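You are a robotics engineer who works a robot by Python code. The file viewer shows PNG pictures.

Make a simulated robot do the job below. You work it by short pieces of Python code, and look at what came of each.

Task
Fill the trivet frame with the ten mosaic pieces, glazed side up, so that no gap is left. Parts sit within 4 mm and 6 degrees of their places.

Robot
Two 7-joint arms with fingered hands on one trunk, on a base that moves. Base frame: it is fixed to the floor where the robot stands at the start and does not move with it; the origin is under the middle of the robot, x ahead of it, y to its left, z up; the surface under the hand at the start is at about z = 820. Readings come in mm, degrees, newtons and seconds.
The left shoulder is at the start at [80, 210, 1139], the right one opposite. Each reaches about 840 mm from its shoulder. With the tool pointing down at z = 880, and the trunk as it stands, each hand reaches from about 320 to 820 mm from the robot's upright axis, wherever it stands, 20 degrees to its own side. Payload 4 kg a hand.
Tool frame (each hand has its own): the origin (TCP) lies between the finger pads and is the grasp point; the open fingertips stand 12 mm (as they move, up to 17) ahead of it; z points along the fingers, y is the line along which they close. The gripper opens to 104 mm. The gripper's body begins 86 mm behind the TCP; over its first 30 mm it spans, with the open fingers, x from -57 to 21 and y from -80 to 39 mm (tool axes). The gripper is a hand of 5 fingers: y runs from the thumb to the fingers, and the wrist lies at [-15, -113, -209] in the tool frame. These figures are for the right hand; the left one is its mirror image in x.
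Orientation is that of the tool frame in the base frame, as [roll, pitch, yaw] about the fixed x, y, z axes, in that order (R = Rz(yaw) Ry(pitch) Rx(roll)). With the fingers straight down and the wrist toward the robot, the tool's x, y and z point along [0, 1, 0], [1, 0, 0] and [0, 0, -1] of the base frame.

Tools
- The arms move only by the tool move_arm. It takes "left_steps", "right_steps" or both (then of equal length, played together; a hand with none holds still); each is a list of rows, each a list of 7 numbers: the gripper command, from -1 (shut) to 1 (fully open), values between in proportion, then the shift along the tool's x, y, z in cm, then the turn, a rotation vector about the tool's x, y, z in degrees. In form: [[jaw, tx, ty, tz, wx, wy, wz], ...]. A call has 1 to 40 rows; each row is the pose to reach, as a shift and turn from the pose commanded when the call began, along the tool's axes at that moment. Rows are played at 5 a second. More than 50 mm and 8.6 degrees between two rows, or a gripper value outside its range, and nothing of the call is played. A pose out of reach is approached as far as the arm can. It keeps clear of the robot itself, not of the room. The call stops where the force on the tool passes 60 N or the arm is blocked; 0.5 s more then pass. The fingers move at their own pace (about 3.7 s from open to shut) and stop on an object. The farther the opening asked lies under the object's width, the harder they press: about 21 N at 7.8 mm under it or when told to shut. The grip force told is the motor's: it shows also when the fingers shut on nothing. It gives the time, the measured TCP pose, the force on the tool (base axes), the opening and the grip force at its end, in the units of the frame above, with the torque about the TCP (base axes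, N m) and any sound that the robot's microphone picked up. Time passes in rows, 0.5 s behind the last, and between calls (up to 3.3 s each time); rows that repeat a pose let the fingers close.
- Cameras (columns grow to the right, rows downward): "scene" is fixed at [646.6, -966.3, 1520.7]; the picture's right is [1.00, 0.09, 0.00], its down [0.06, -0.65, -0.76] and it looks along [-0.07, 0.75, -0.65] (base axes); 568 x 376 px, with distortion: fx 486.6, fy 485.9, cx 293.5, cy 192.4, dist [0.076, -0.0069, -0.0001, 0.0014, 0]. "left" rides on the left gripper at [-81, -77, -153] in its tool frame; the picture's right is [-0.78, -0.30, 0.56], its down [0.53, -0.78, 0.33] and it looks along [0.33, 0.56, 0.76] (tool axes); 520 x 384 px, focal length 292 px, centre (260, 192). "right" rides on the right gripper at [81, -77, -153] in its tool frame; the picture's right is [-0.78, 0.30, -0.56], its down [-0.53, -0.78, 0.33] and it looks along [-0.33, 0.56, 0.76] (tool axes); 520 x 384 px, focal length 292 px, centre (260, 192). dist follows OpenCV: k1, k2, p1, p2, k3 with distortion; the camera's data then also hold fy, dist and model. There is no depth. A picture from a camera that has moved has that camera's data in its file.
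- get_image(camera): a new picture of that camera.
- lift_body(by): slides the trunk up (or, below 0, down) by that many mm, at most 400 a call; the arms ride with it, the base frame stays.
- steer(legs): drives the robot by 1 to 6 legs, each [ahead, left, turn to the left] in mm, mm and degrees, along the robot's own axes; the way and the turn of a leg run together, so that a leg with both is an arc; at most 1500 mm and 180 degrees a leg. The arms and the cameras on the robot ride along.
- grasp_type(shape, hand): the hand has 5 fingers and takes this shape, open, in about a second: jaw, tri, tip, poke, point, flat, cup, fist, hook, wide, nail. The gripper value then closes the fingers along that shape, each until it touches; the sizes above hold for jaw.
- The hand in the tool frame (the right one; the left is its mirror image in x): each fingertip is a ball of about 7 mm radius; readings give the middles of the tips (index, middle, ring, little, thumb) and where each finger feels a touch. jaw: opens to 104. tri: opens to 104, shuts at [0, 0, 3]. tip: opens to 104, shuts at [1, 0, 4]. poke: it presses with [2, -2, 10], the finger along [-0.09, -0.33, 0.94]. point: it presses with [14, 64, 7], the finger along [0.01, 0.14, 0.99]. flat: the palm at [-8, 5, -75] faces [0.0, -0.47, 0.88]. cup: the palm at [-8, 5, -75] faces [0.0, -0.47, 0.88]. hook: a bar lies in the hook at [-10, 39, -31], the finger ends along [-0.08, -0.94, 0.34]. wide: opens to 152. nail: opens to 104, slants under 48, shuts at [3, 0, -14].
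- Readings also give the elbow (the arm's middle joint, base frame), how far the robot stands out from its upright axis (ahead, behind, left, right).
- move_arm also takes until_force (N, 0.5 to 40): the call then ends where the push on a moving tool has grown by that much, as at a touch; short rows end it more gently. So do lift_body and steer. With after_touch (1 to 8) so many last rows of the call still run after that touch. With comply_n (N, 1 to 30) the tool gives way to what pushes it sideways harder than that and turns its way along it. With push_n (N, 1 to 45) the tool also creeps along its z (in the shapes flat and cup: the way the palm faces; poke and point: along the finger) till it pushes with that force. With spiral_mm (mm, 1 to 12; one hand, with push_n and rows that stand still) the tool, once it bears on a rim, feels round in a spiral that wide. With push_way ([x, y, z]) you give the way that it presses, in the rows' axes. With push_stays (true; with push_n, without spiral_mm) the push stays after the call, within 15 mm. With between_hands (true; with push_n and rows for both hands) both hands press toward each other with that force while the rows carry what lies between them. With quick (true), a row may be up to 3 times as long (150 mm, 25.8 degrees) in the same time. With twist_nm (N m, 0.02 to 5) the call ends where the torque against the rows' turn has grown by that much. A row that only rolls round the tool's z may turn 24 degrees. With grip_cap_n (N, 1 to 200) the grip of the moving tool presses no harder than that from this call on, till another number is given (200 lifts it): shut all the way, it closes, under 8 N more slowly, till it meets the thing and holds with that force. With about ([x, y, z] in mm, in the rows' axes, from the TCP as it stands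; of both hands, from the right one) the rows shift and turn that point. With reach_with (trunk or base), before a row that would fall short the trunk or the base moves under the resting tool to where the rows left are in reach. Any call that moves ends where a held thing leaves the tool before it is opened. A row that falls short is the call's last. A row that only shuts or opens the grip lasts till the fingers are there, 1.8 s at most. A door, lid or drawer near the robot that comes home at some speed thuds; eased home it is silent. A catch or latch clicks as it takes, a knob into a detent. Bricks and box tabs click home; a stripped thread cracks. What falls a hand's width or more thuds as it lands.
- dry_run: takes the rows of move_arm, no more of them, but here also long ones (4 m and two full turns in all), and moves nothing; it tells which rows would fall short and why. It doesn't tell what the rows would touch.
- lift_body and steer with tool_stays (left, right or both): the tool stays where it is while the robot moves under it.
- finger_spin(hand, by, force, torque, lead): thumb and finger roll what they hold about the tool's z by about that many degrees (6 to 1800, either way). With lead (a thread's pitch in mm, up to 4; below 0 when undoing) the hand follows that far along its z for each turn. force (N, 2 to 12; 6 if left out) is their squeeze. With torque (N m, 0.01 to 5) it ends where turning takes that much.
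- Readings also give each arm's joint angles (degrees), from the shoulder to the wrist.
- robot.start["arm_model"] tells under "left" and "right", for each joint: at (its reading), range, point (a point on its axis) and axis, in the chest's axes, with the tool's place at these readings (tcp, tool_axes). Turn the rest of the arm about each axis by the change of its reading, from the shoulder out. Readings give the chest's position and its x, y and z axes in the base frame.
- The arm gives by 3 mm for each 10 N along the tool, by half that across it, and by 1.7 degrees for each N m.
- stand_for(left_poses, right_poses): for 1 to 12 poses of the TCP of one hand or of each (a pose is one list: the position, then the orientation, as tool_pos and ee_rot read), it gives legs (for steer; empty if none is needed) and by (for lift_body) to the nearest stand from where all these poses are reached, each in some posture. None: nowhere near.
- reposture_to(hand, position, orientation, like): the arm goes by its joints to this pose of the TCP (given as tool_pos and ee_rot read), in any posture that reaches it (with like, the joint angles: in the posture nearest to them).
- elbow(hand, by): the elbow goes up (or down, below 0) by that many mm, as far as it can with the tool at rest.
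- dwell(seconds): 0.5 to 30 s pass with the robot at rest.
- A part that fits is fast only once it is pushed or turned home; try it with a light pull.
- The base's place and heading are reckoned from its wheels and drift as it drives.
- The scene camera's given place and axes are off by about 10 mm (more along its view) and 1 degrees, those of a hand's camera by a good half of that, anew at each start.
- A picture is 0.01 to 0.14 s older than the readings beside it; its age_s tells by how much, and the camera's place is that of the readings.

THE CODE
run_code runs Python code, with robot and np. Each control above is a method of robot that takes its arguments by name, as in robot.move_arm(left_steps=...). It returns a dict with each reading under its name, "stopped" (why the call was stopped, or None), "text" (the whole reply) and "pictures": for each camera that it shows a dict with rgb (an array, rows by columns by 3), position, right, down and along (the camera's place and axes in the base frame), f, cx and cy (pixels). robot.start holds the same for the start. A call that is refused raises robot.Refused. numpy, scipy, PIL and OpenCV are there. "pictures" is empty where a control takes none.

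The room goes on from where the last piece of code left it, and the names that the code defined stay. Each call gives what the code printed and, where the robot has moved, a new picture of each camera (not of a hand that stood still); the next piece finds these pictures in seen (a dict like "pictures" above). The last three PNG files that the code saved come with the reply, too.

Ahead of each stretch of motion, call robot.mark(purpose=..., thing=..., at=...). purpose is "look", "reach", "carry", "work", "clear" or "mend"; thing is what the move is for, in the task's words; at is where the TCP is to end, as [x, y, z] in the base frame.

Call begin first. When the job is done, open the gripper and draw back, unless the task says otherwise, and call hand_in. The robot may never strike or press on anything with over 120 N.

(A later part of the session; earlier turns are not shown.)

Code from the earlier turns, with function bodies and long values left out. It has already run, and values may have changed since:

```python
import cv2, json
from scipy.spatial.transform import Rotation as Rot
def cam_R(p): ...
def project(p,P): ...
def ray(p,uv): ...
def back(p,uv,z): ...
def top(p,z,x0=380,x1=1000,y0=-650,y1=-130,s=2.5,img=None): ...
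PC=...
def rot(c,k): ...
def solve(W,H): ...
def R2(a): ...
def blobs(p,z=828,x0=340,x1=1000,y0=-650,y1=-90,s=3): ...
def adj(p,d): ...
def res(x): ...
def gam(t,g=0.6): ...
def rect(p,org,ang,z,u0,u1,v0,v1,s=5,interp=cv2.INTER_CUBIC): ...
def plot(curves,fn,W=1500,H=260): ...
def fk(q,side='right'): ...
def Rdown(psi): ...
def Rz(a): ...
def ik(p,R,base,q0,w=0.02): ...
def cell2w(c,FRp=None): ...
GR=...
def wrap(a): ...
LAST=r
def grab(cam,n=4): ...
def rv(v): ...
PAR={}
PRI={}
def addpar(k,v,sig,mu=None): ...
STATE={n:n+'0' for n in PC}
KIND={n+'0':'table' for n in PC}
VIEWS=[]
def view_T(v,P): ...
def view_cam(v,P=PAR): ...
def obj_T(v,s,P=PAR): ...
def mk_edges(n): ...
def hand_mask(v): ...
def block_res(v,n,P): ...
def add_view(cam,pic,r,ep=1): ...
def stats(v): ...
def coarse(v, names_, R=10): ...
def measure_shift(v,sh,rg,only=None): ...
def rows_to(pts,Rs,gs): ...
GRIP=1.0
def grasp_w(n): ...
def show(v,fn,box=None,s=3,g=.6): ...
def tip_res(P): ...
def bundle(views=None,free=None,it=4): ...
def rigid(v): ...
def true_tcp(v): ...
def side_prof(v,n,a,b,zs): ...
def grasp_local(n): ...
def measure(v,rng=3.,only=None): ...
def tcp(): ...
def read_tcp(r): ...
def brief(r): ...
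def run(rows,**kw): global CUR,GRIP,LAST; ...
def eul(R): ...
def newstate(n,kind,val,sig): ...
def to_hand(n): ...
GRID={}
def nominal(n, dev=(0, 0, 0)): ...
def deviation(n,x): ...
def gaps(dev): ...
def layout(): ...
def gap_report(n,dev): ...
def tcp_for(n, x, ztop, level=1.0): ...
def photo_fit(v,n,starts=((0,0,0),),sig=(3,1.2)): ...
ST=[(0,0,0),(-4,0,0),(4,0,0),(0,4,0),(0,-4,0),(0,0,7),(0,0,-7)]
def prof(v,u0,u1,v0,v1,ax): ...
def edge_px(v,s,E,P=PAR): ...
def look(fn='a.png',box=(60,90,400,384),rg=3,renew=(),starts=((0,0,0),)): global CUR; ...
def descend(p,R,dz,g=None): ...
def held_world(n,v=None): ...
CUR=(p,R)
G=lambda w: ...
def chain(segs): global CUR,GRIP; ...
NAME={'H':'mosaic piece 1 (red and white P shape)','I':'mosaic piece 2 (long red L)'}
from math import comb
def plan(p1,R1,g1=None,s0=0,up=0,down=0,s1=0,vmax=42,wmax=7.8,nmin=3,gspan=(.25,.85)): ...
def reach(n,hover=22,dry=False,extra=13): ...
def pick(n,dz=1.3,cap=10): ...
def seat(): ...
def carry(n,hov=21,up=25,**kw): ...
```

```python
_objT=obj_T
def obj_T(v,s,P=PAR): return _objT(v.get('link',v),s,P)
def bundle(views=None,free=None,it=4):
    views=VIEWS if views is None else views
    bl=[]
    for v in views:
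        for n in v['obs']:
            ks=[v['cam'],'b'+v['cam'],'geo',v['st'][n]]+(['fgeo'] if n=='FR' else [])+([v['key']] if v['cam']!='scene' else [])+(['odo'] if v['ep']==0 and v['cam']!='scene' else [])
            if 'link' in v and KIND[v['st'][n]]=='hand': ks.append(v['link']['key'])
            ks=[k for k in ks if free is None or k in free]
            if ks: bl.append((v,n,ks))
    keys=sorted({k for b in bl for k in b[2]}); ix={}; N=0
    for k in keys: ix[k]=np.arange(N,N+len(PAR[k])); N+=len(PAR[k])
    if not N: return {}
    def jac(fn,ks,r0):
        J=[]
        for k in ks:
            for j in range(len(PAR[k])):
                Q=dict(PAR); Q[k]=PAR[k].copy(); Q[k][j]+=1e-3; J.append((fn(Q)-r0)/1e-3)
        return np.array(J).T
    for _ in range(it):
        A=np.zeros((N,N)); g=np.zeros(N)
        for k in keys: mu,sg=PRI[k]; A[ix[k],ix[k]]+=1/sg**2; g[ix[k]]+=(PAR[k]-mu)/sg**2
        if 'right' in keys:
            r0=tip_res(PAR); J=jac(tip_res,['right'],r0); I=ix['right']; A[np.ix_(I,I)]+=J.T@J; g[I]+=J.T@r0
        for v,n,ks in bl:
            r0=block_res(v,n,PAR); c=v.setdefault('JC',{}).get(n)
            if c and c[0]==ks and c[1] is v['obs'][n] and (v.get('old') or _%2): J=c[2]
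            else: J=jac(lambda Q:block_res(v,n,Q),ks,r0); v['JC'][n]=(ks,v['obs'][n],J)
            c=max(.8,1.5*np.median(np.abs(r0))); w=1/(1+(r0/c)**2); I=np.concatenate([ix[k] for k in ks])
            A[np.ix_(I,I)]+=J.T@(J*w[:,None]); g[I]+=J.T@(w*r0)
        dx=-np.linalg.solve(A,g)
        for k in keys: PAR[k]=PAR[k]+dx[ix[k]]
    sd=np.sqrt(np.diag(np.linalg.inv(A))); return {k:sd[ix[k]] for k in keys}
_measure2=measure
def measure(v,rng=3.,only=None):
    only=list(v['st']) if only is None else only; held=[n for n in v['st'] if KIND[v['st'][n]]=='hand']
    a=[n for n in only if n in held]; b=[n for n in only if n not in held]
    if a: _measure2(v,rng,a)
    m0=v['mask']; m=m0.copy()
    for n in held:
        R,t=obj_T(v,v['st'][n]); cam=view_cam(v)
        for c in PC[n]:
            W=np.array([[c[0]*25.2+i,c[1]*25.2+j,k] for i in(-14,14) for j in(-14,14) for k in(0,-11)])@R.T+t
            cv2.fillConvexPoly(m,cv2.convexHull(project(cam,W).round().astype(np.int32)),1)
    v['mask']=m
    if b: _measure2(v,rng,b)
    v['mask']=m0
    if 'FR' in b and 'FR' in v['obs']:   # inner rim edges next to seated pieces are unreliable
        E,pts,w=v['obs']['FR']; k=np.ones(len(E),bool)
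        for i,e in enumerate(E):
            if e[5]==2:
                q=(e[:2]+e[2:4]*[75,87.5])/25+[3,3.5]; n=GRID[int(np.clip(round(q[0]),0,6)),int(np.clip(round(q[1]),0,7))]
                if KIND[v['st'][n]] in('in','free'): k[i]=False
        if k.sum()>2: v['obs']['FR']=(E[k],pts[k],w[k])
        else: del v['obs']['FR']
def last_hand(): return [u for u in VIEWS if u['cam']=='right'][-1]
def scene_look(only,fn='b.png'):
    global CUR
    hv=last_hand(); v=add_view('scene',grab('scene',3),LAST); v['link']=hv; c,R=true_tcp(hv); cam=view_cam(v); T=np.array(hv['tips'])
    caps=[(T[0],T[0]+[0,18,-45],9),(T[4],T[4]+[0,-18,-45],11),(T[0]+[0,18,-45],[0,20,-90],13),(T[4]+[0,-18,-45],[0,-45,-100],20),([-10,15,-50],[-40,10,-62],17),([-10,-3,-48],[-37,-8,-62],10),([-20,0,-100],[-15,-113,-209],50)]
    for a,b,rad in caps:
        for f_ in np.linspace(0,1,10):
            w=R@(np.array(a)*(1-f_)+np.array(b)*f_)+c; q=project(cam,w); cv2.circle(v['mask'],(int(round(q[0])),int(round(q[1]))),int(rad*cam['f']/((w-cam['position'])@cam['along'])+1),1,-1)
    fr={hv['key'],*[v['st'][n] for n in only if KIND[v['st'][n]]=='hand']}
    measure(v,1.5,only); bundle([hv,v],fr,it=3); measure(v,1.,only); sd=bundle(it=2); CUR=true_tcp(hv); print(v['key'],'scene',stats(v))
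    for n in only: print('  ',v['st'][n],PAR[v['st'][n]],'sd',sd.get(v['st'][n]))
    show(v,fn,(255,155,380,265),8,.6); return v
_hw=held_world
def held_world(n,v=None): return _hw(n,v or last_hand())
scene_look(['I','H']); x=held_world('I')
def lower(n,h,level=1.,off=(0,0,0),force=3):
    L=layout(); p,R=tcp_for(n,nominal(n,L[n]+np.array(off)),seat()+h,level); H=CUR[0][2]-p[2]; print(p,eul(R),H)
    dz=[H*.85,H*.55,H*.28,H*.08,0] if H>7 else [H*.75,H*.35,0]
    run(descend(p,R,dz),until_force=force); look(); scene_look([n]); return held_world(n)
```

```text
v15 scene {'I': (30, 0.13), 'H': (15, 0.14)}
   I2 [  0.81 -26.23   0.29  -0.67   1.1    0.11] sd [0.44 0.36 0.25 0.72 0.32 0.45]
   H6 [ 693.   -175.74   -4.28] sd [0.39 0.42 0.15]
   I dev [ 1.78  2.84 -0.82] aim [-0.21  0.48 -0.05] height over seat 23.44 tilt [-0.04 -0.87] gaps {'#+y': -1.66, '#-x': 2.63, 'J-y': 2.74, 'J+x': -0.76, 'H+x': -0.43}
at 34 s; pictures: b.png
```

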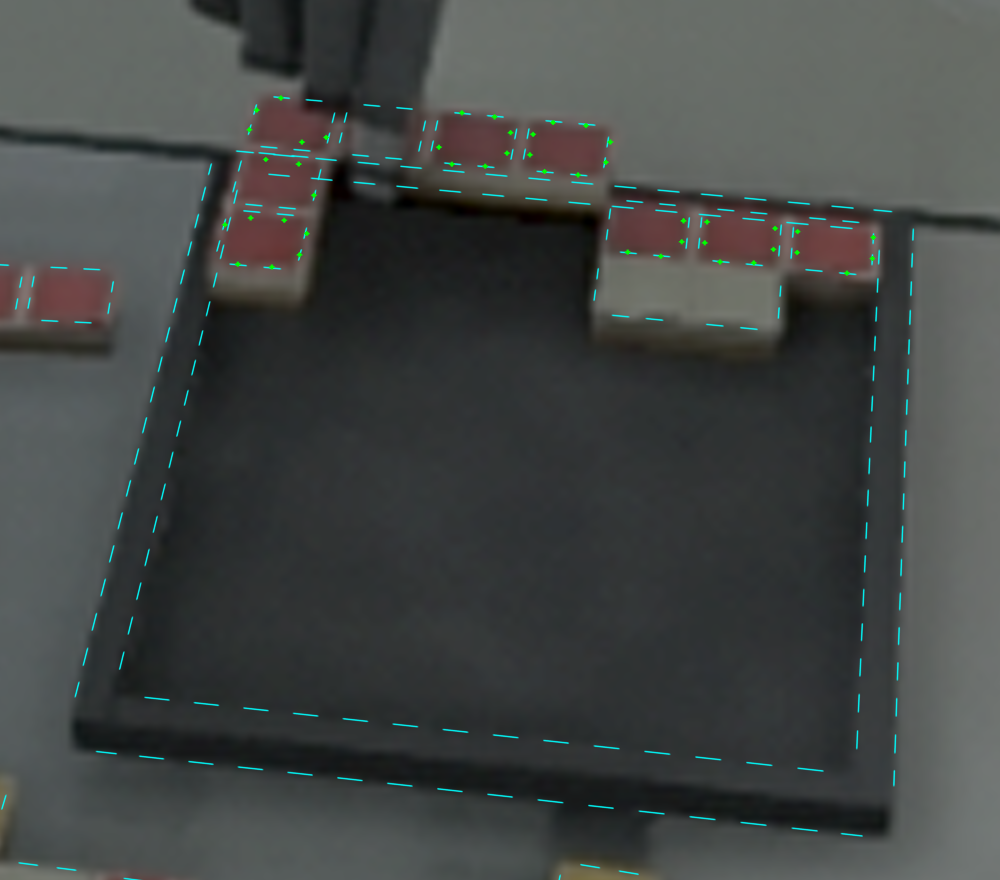

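```python
x=lower('I',7.0,level=0.)
```

```text
[ 619.64 -144.33  847.82] [  0.     0.   -94.55] 16.403171585454515
t 35.8 stop: None pos [619.1, -145.8, 848.2] rot [179.9, 0.2, -4.5] F [-0.6, 0.4, -1.2] w 18.8 grip 10.0 tips [0.1, 15.8, 4.2] [-0.6, -16.2, 2.3] elb [322.9, -104.9, 1004.3] q [-35.4, 39.9, 52.5, 71.8, -67.3, -108.4, 102.1]
    right_touch [[0.5, 11.6, 4.0], None, None, None, [0.6, -11.4, 3.5]]
v16 {'C': (16, 0.07), 'D': (19, 0.07), 'E': (8, 0.04), 'F': (24, 0.08), 'G': (3, 0.03), 'H': (32, 0.08), 'FR': (52, 0.04), 'I': (17, 0.05)} d [-0.33  0.89  0.53  0.04  0.02  0.08]
   tcp [ 618.3  -145.05  847.77] [ -0.15  -0.03 -94.47] vs expected [-1.34 -0.72 -0.05] [-0.15 -0.03  0.07]
   I3 hand [  0.51 -26.23   0.23  -0.59   1.39   0.17] sd [0.51 0.4  0.49 0.81 0.89 0.77]
v17 scene {'I': (29, 0.1)}
   I3 [  0.45 -26.3    0.05  -0.53   1.13   0.34] sd [0.42 0.34 0.25 0.68 0.31 0.45]
   I dev [-1.65  0.19 -0.24] aim [-0.23  0.49 -0.05] height over seat 7.17 tilt [ 0.31 -0.97] gaps {'#+y': 1.37, '#-x': -0.27, 'J-y': 0.71, 'J+x': 2.64, 'H+x': 3.24}
at 36 s; pictures: scene, right, a.png, b.png
```

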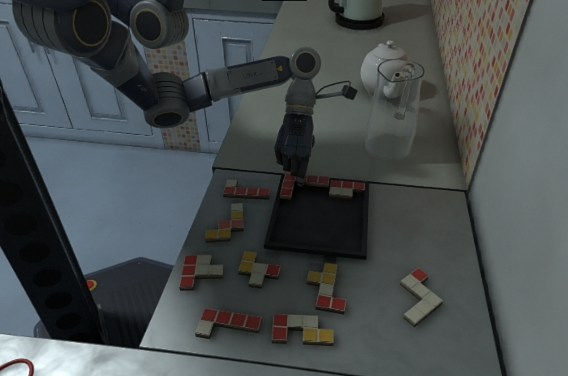

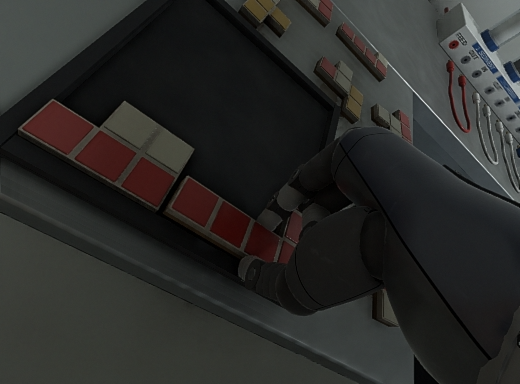

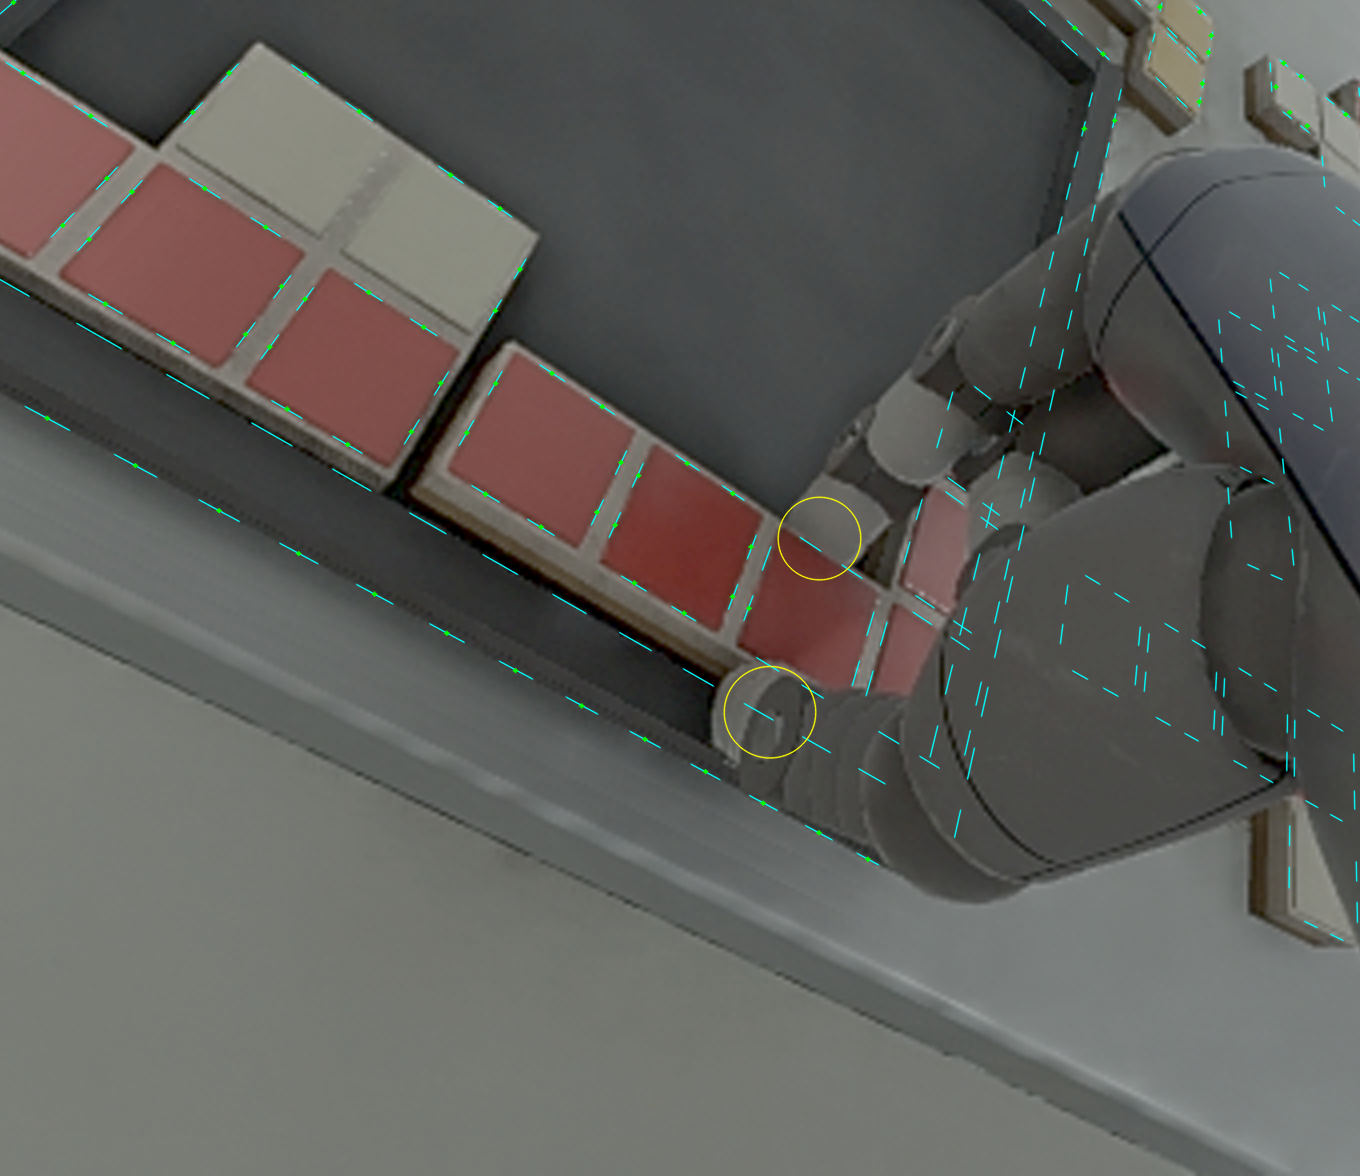

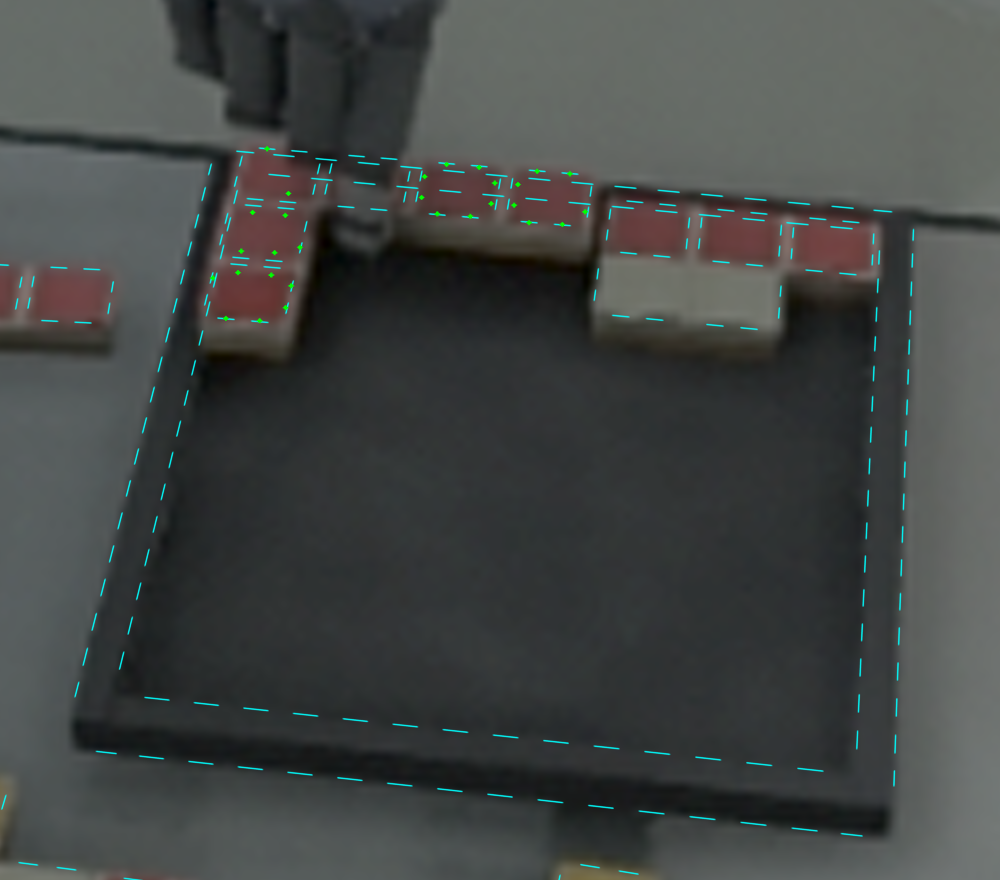

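```python
x=lower('I',5.5,level=0.,off=(-.3,.1,0),force=2.5)
```

```text
[ 619.41 -144.73  846.1 ] [  0.     0.   -94.29] 1.6630387609758372
t 36.9 stop: stopped in row 3 (right hand): the force on the tool changed by as much as was asked; the commanded pose now lies on the row's line, as far along as the tool got pos [619.0, -146.8, 848.8] rot [-179.9, -0.2, -4.0] F [0.2, 0.3, -0.6] w 18.8 grip 10.4 tips [0.1, 15.8, 4.2] [-0.6, -16.2, 2.3] elb [322.7, -99.0, 1004.8] q [-36.7, 40.4, 54.5, 72.4, -68.7, -107.1, 101.4]
    right_touch [[-0.2, 11.9, 3.8], None, None, None, [0.1, -12.3, 2.8]]
    stopped in row 3 (right hand) the force on the tool changed by as much as was asked; the commanded pose now lies on the row's line, as far along as the tool got
   (pose from reading)
v18 {'C': (18, 0.09), 'D': (20, 0.1), 'E': (11, 0.04), 'F': (23, 0.07), 'G': (4, 0.03), 'H': (31, 0.07), 'FR': (51, 0.02), 'I': (17, 0.05)} d [ 0.32  0.77  0.06 -0.   -0.01  0.04]
   tcp [ 618.93 -145.61  847.57] [  0.27   0.08 -93.98] vs expected [-0.07  1.19 -1.23] [ 0.07 -0.02  0.02]
   I4 hand [  0.48 -26.28   0.48  -0.57   1.54   0.36] sd [0.5  0.39 0.49 0.8  0.89 0.77]
v19 scene {'I': (29, 0.11)}
   I4 [  0.63 -26.4    0.39  -0.62   1.16   0.34] sd [0.41 0.32 0.25 0.67 0.32 0.45]
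   I dev [-0.77 -0.28  0.57] aim [-0.24  0.48 -0.05] height over seat 6.73 tilt [ 0.41 -1.43] gaps {'#+y': 1.36, '#-x': 0.58, 'J-y': 0.09, 'J+x': 1.24, 'H+x': 2.46}
at 37 s; pictures: scene, a.png, b.png
```

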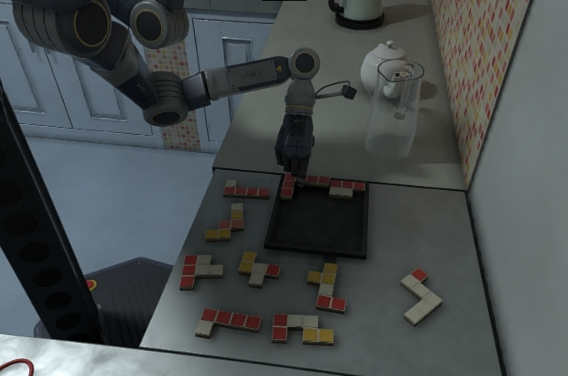

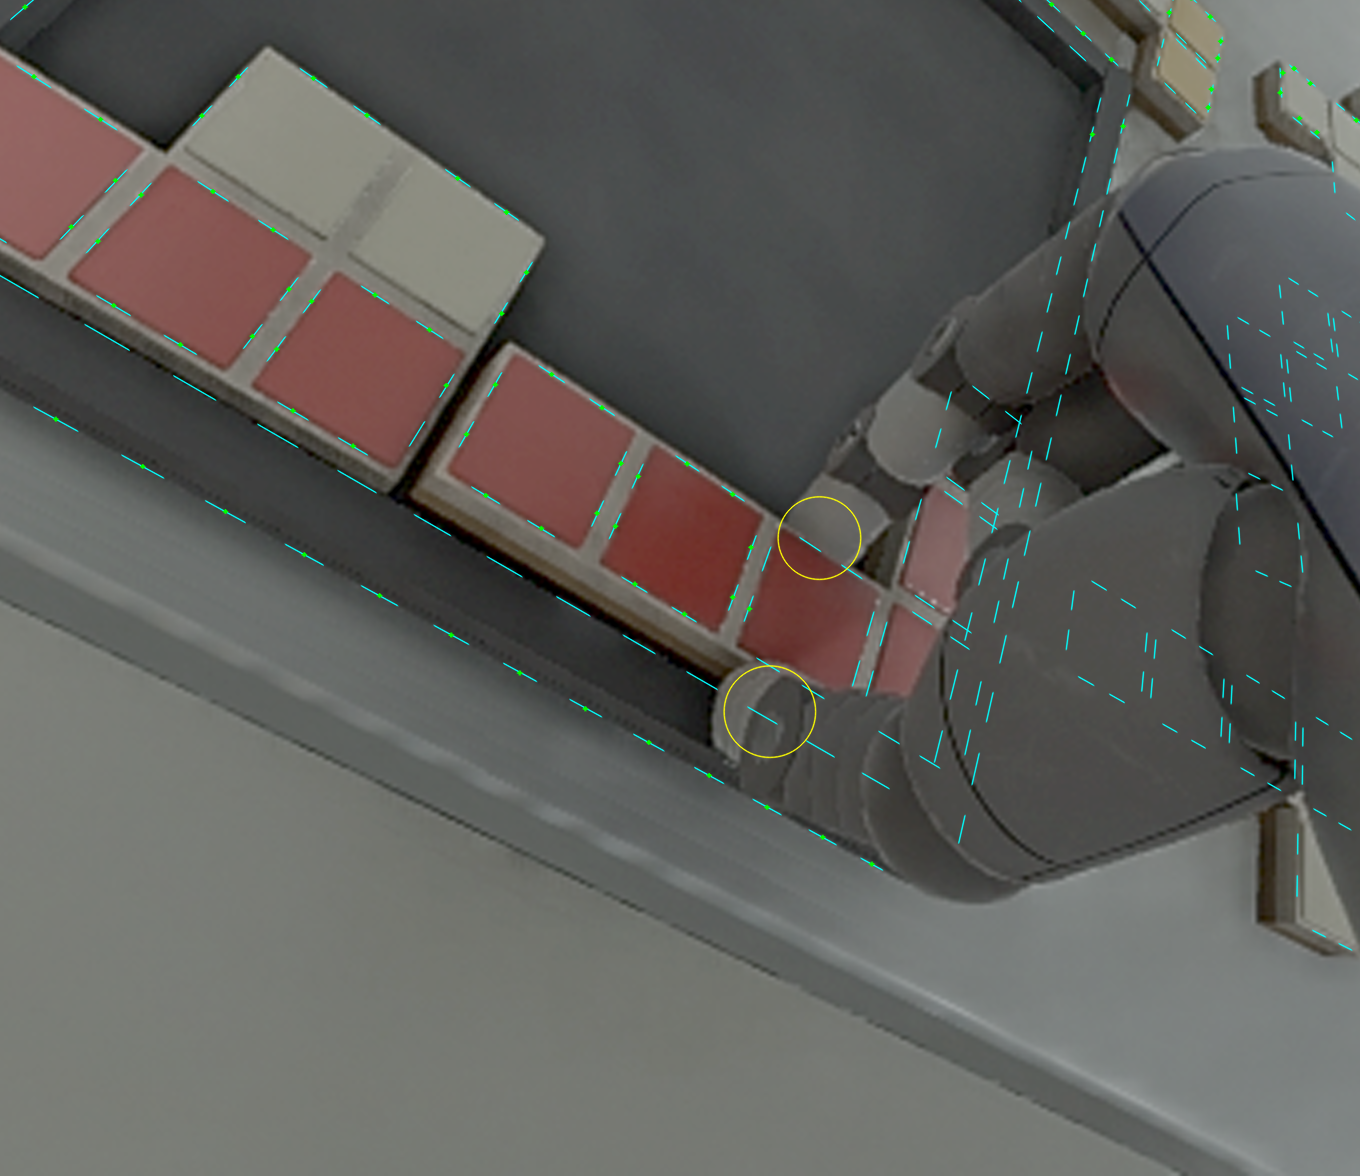

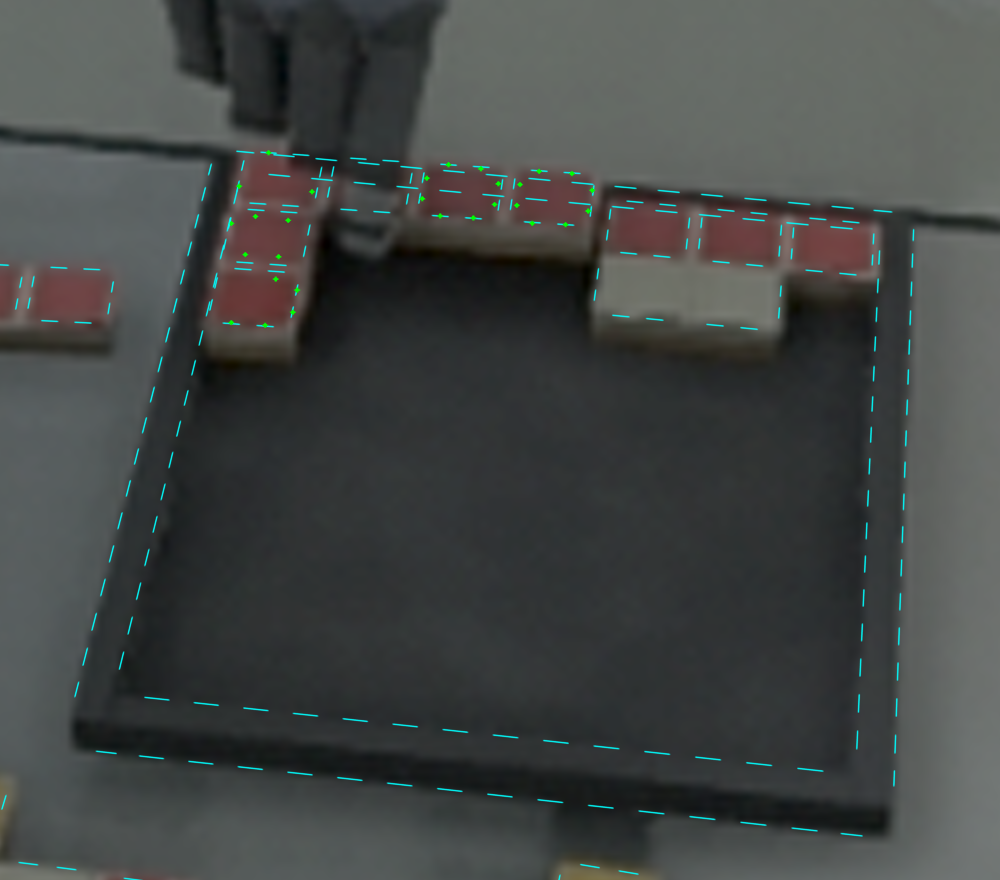

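```python
def release(n,corr=True,off=(0,0,0),dz=0.,extra=9,level=0.):
    L=layout(); hv=last_hand(); R_,t_=obj_T(hv,hv['st'][n]); cl=np.r_[np.mean(list(PC[n]),0)*PAR['geo'][5],0]; x=nominal(n,L[n]+np.array(off)); g=G(GR[n][2]*25.2-1+extra)
    if corr:
        x0=_hw(n,hv); da=wrap(x[2]-x0[2]); cw=R_@cl+t_; ct=np.r_[x[:2]+R2(x[2])@cl[:2],cw[2]+dz]; Q=rv([0,0,da])
        p=ct+Q@(CUR[0]-cw); R=Q@CUR[1]; rows=rows_to([p]*3,[R]*3,[GRIP,GRIP,g])
    else: x=_hw(n,hv); p,R=CUR; rows=rows_to([p],[R],[g])
    robot.mark(purpose='clear',thing=NAME[n],at=p.round(1).tolist()); run(rows)
    newstate(n,'free',[*x,seat(),0,0],[5,5,5,6,8,8]); look(starts=ST[:5]); scene_look([n]); return held_world(n)
def seated(n):
    s=STATE[n]; x=_hw(n,last_hand()); KIND[s]='in'; addpar(s,x,[5,5,5])
    for u in VIEWS: u.get('JC',{}).pop(n,None)
    bundle(it=2); L=layout(); print({k:L[k].round(2).tolist() for k in L},gap_report(n,L),PAR['geo'])
x=release('I',off=(-.2,.1,0))
```

```text
I dev [-0.77 -0.28  0.57] aim [-0.24  0.48 -0.05] height over seat 6.73 tilt [ 0.41 -1.43] gaps {'#+y': 1.36, '#-x': 0.58, 'J-y': 0.09, 'J+x': 1.24, 'H+x': 2.46}
t 38.8 stop: None pos [619.7, -145.4, 847.2] rot [180.0, -0.2, -4.7] F [-0.1, 0.9, -0.1] w 32.6 grip 0.1 tips [0.2, 23.6, 4.0] [0.5, -25.0, 2.7] elb [322.8, -97.9, 1002.9] q [-36.1, 40.9, 54.6, 71.6, -68.8, -107.2, 102.1]
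    right_mean force [-0.35, -0.12, 0.7]
v20 {'C': (16, 0.05), 'D': (21, 0.12), 'E': (9, 0.03), 'F': (23, 0.07), 'H': (32, 0.05), 'FR': (49, 0.03), 'I': (23, 0.06)} d [-0.16  0.18  0.05  0.05  0.01  0.02]
   tcp [ 620.15 -145.66  846.67] [  0.17   0.05 -94.79] vs expected [ 0.67 -0.84 -0.85] [-0.1  -0.02 -0.18]
   I5 free [ 593.91 -144.83  265.54  840.59    0.04    0.36] sd [0.4  0.46 0.32 0.74 0.7  0.58]
v21 scene {'I': (22, 0.15)}
   I5 [ 594.   -144.78  265.65  840.72    0.06    0.15] sd [0.37 0.44 0.22 0.71 0.53 0.31]
   I dev [ 0.51 -0.82 -0.19] aim [ 0.51 -0.82 -0.19] height over seat 0.06 tilt [0.05 0.15] gaps {'#+y': 2.42, '#-x': 1.97, 'J-y': 0.77, 'J+x': 0.92, 'H+x': 1.11}
at 39 s; pictures: scene, right, a.png, b.png
```

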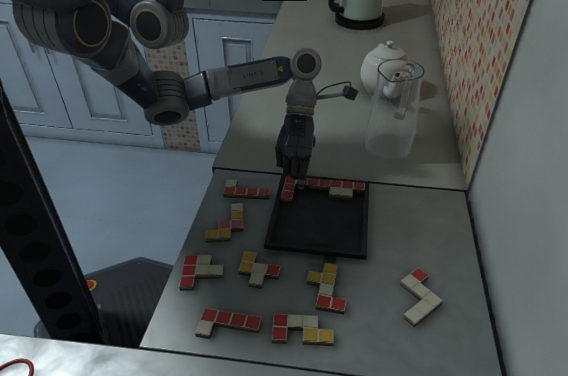

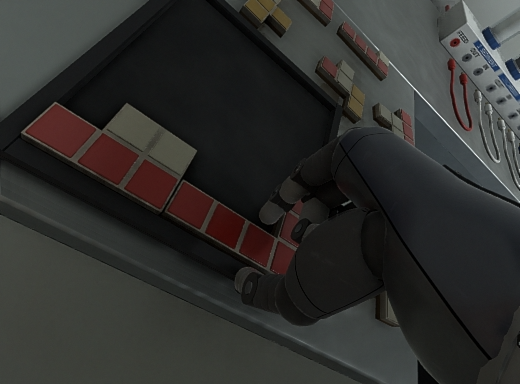

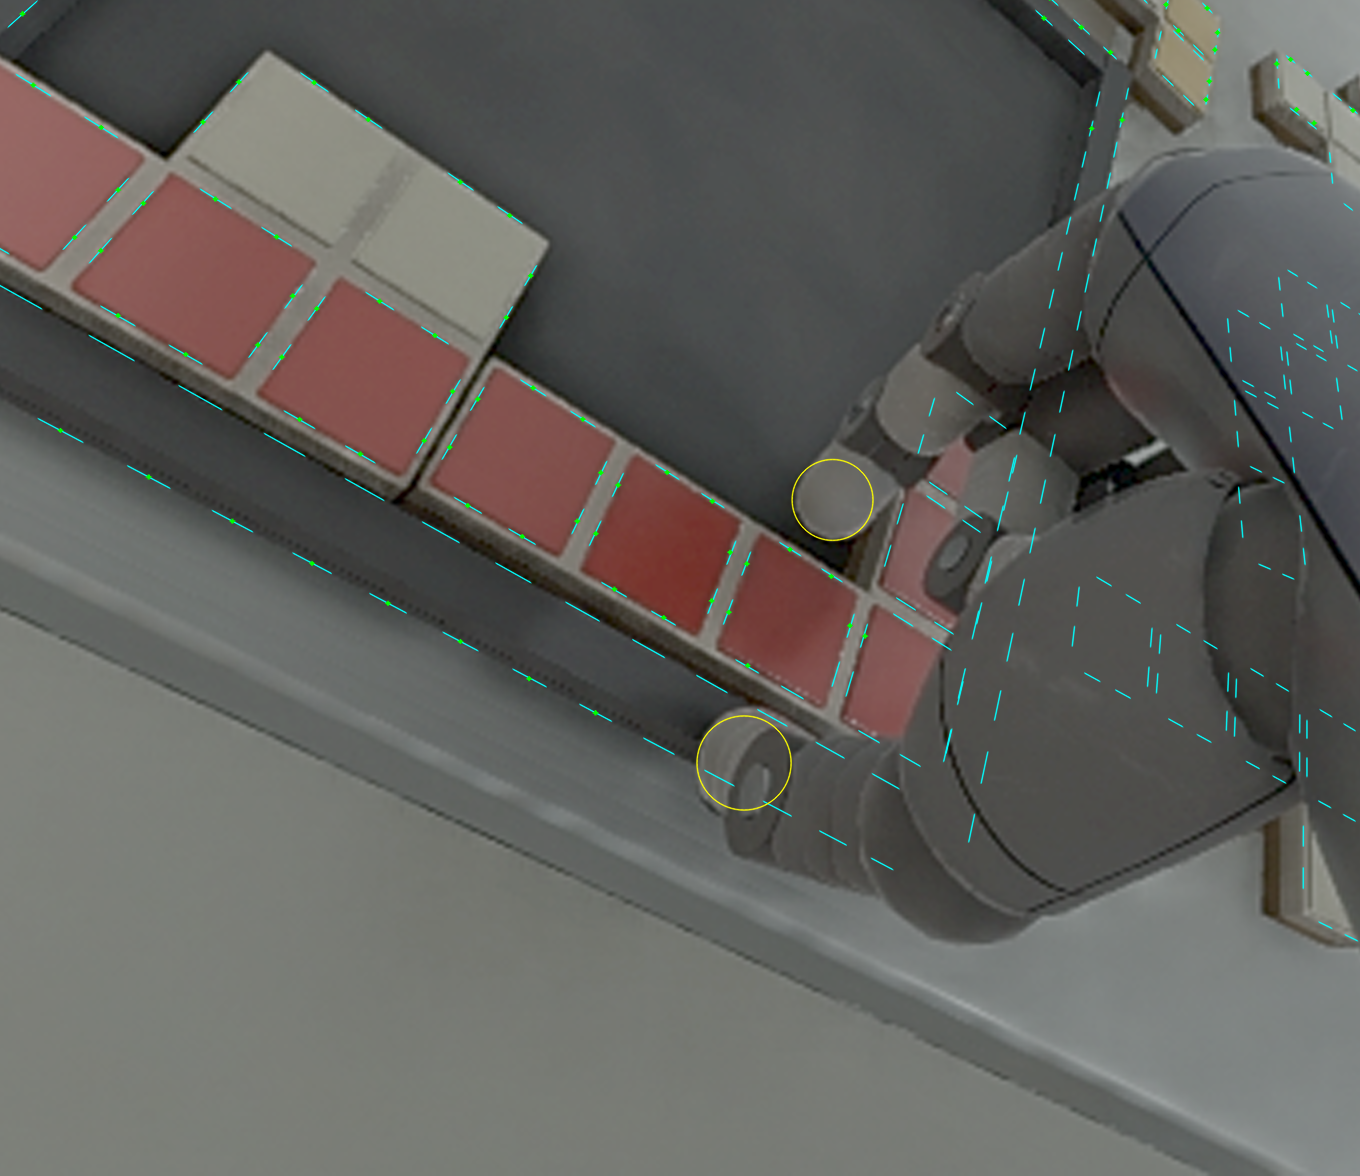

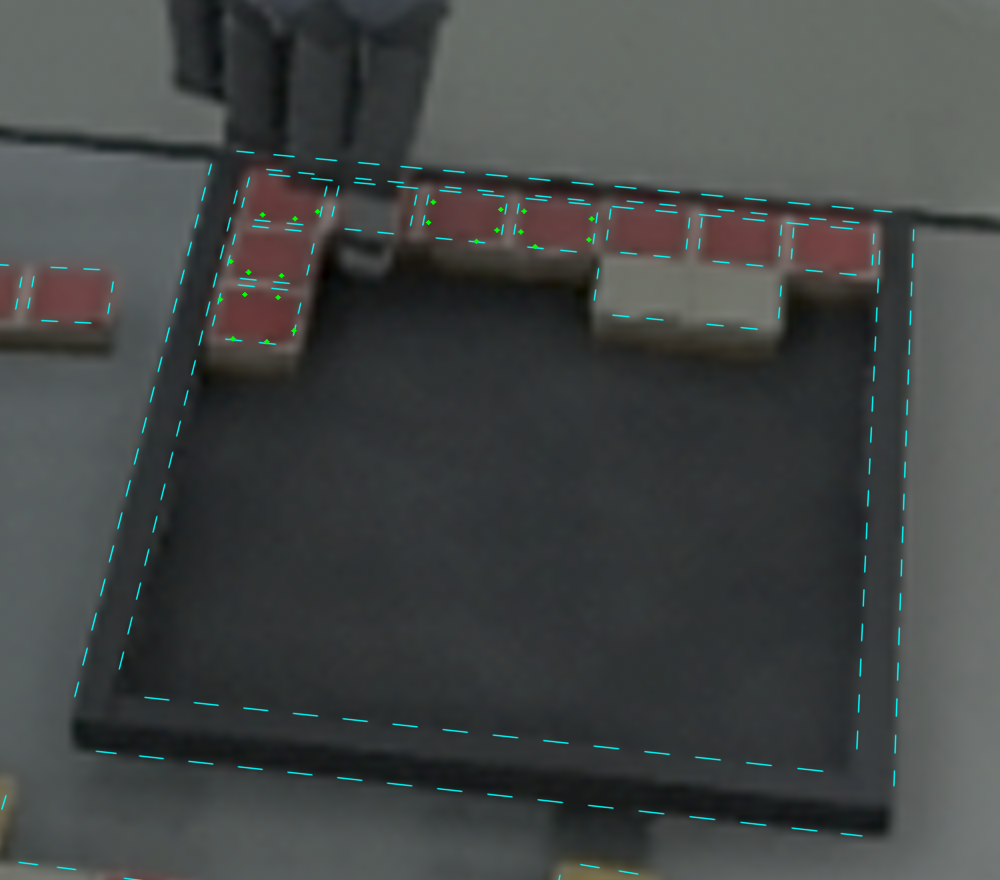

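```python
seated('I')
def f2w(q): F=PAR[STATE['FR']]; return F[:2]+R2(F[2])@np.array(q,float)
def w2f(q): F=PAR[STATE['FR']]; return R2(-F[2])@(np.array(q)[:2]-F[:2])
c,R=CUR; tip=c+R@np.array(LAST['right_fingertips'][0]); P_=PAR['geo'][5]
goal=np.array([-3*P_+12.1-.7+6.8,3.5*P_-12.1+1.0-6.8]); d=f2w(goal)-tip[:2]; print(w2f(tip),goal,d,tip[2]-seat())
robot.mark(purpose='work',thing=NAME['I'],at=(c+[*d,-3]).round(1).tolist())
r=run(rows_to([c+[*(d*f),z] for f,z in [(.3,0),(.6,-2),(.8,-3),(.92,-3),(1,-3)]],[R]*5,[GRIP]*5),until_force=3)
newstate('I','in',PAR[STATE['I']],[5,5,5]); look(); scene_look(['I']); x=held_world('I')
```

```text
I dev [ 0.51 -0.82 -0.19] aim [ 0.51 -0.82 -0.19] height over seat 0.06 tilt [0.05 0.15] gaps {'#+y': 2.42, '#-x': 1.97, 'J-y': 0.77, 'J+x': 0.92, 'H+x': 1.11}
{'H': [0.72, 0.36, -0.05], 'I': [0.52, -0.82, -0.15], 'A': [-0.37, -0.73, -0.02], 'B': [0.5, -0.65, 0.06], 'C': [0.36, -0.68, 0.07], 'D': [0.12, -0.7, 0.05], 'E': [0.63, -0.4, 0.21], 'F': [0.59, -0.49, -0.1], 'G': [-0.1, -0.73, -0.03], 'J': [0.44, -0.75, -0.06]} {'#+y': 2.44, '#-x': 2.01, 'J-y': 0.79, 'J+x': 0.91, 'H+x': 1.11} [831.78   8.8   10.92  12.12  -0.55  25.2   -0.52]
[-48.94  64.88] [-57.39  70.29] [-8.03  6.  ] 2.0770735419379207
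t 40.3 stop: None pos [611.7, -139.4, 843.9] rot [180.0, -0.2, -4.7] F [-0.4, 0.0, 0.1] w 34.6 grip 0.1 tips [0.4, 23.4, 4.3] [0.5, -25.0, 2.7] elb [311.2, -89.3, 1011.0] q [-39.6, 41.7, 58.8, 72.1, -71.1, -106.0, 102.7]
    right_touch [[-2.6, 20.2, 4.2], None, None, None, None]
v22 {'C': (16, 0.07), 'D': (20, 0.12), 'F': (22, 0.09), 'H': (32, 0.04), 'FR': (49, 0.04), 'I': (24, 0.07)} d [-0.29  0.34  0.53  0.    0.09 -0.05]
   tcp [ 611.68 -139.59  843.41] [  0.18   0.04 -94.79] vs expected [-0.44  0.06 -0.28] [ 0.02 -0.01 -0.  ]
   I6 in [ 592.4  -143.45  -94.1 ] sd [0.35 0.41 0.2 ]
v23 scene {'I': (27, 0.11)}
   I6 [ 592.39 -143.48  -94.09] sd [0.35 0.4  0.18]
   I dev [-1.16  0.54  0.07] aim [-1.16  0.54  0.07] height over seat -0.0 tilt [0. 0.] gaps {'#+y': 1.1, '#-x': 0.47, 'J-y': 1.2, 'J+x': 1.65, 'H+x': 2.86}
at 40 s; pictures: scene, right, a.png, b.png
```

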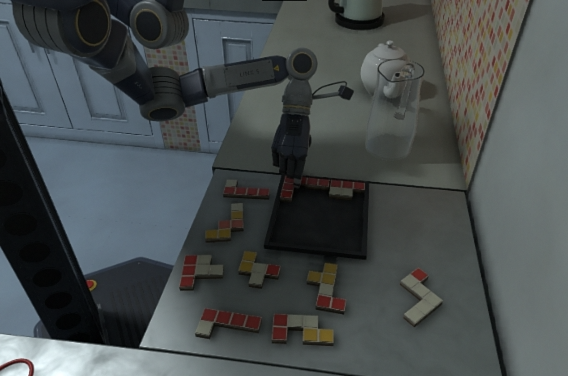

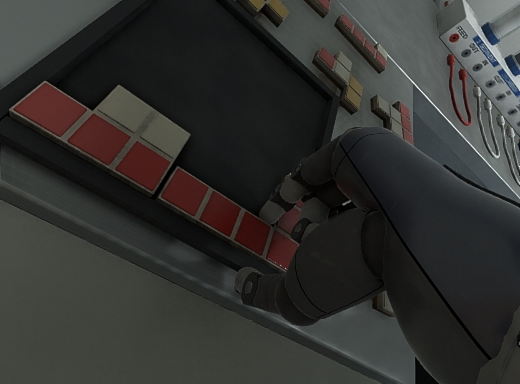

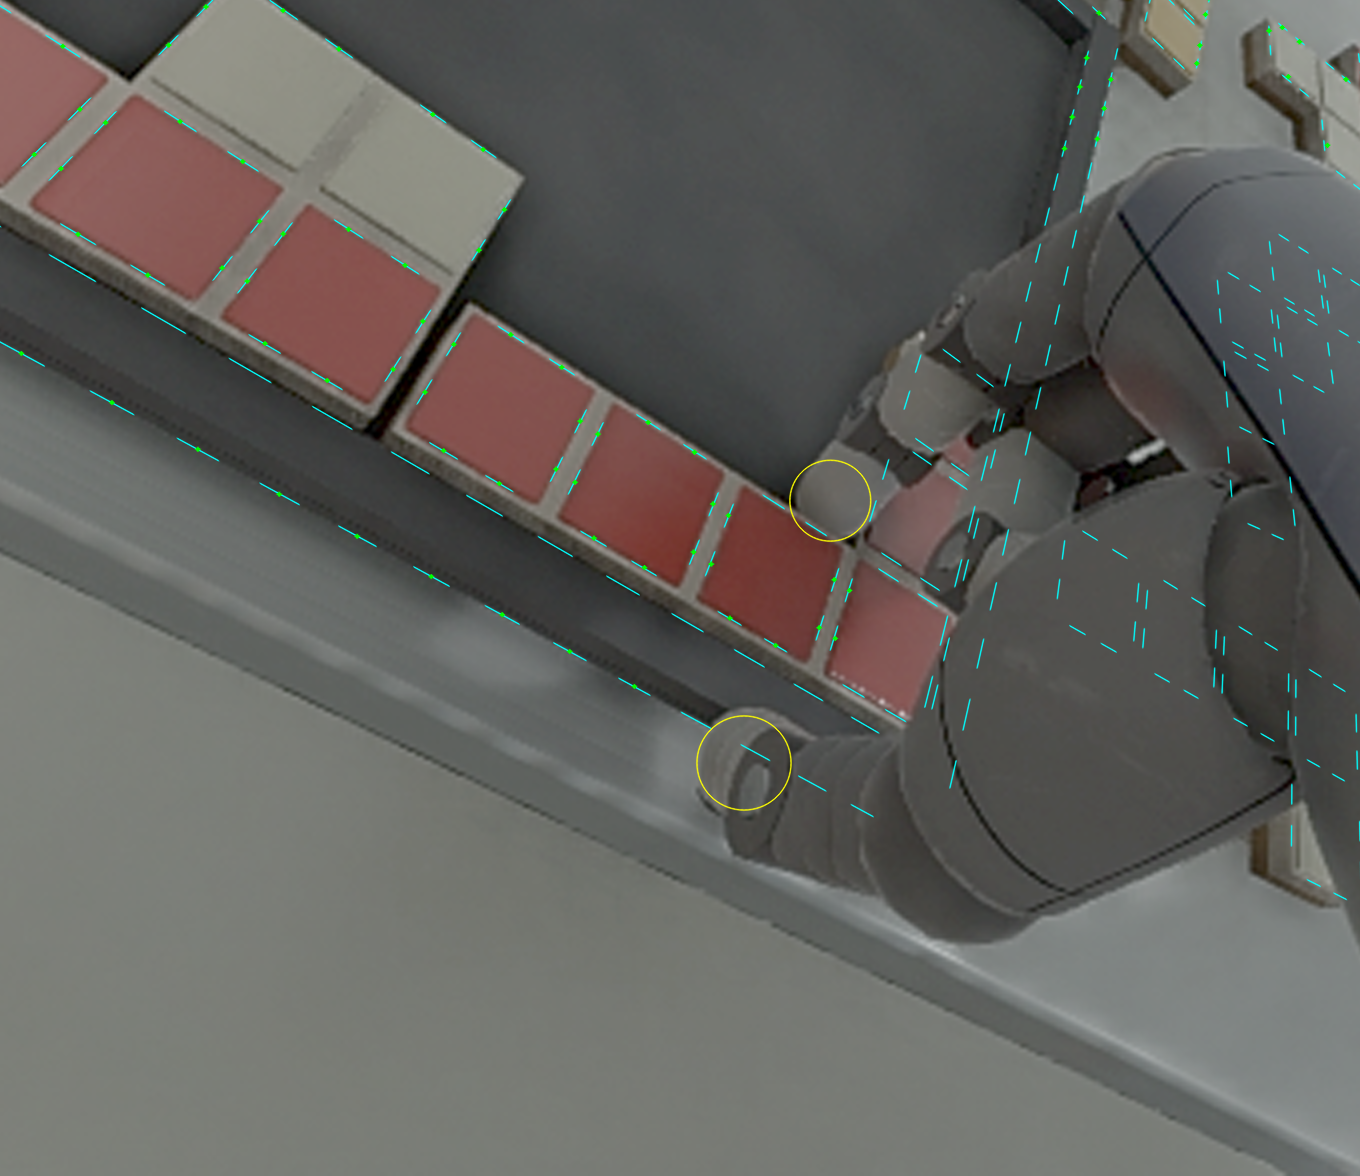

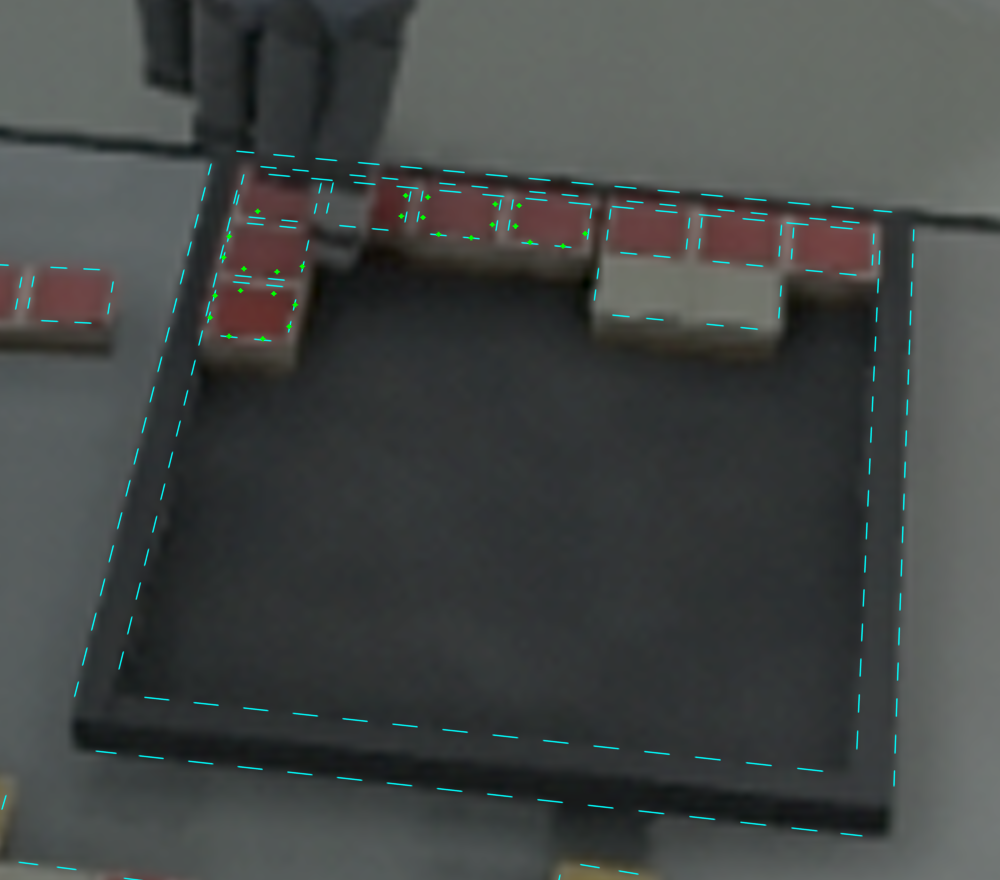

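```python
NAME.update({'J':'mosaic piece 3 (white zigzag with one red tile)','E':'mosaic piece 4 (yellow, white and red, long)','F':'mosaic piece 5 (red bar with a white tile, from the right)','A':'mosaic piece 6 (red bar with a white tile, from the left)','C':'mosaic piece 7 (three red, three white)','G':'mosaic piece 8 (red, white and yellow hook)','D':'mosaic piece 9 (small yellow, white and red)','B':'mosaic piece 10 (centre piece with pink tiles)'})
GR['J']=((1.3,5),90,3)
reach('J',extra=14)
```

```text
13 [ 839.65 -429.66] -46.45225663990573 every row is in reach
t 43.3 stop: None pos [838.2, -428.5, 855.3] rot [180.0, 0.1, 43.4] F [0.1, 0.7, -0.1] w 86.7 grip 0.1 tips [-0.8, 50.3, 4.2] [-0.9, -51.9, 2.8] elb [488.8, -204.9, 1057.5] q [16.1, 54.2, 57.7, 52.3, -56.9, -54.3, 23.1]
v24 {'J': (22, 0.05)} d [-0.67  0.4   0.27 -0.04  0.02  0.04]
   tcp [ 838.64 -428.27  855.02] [ -0.12  -0.01 -46.58] vs expected [-1.01  1.4   0.  ] [-0.12 -0.01 -0.13]
(array([ 839.96, -429.9 ]), np.float64(-46.499521680773995), 3)
at 43 s; pictures: scene, right, a.png
```

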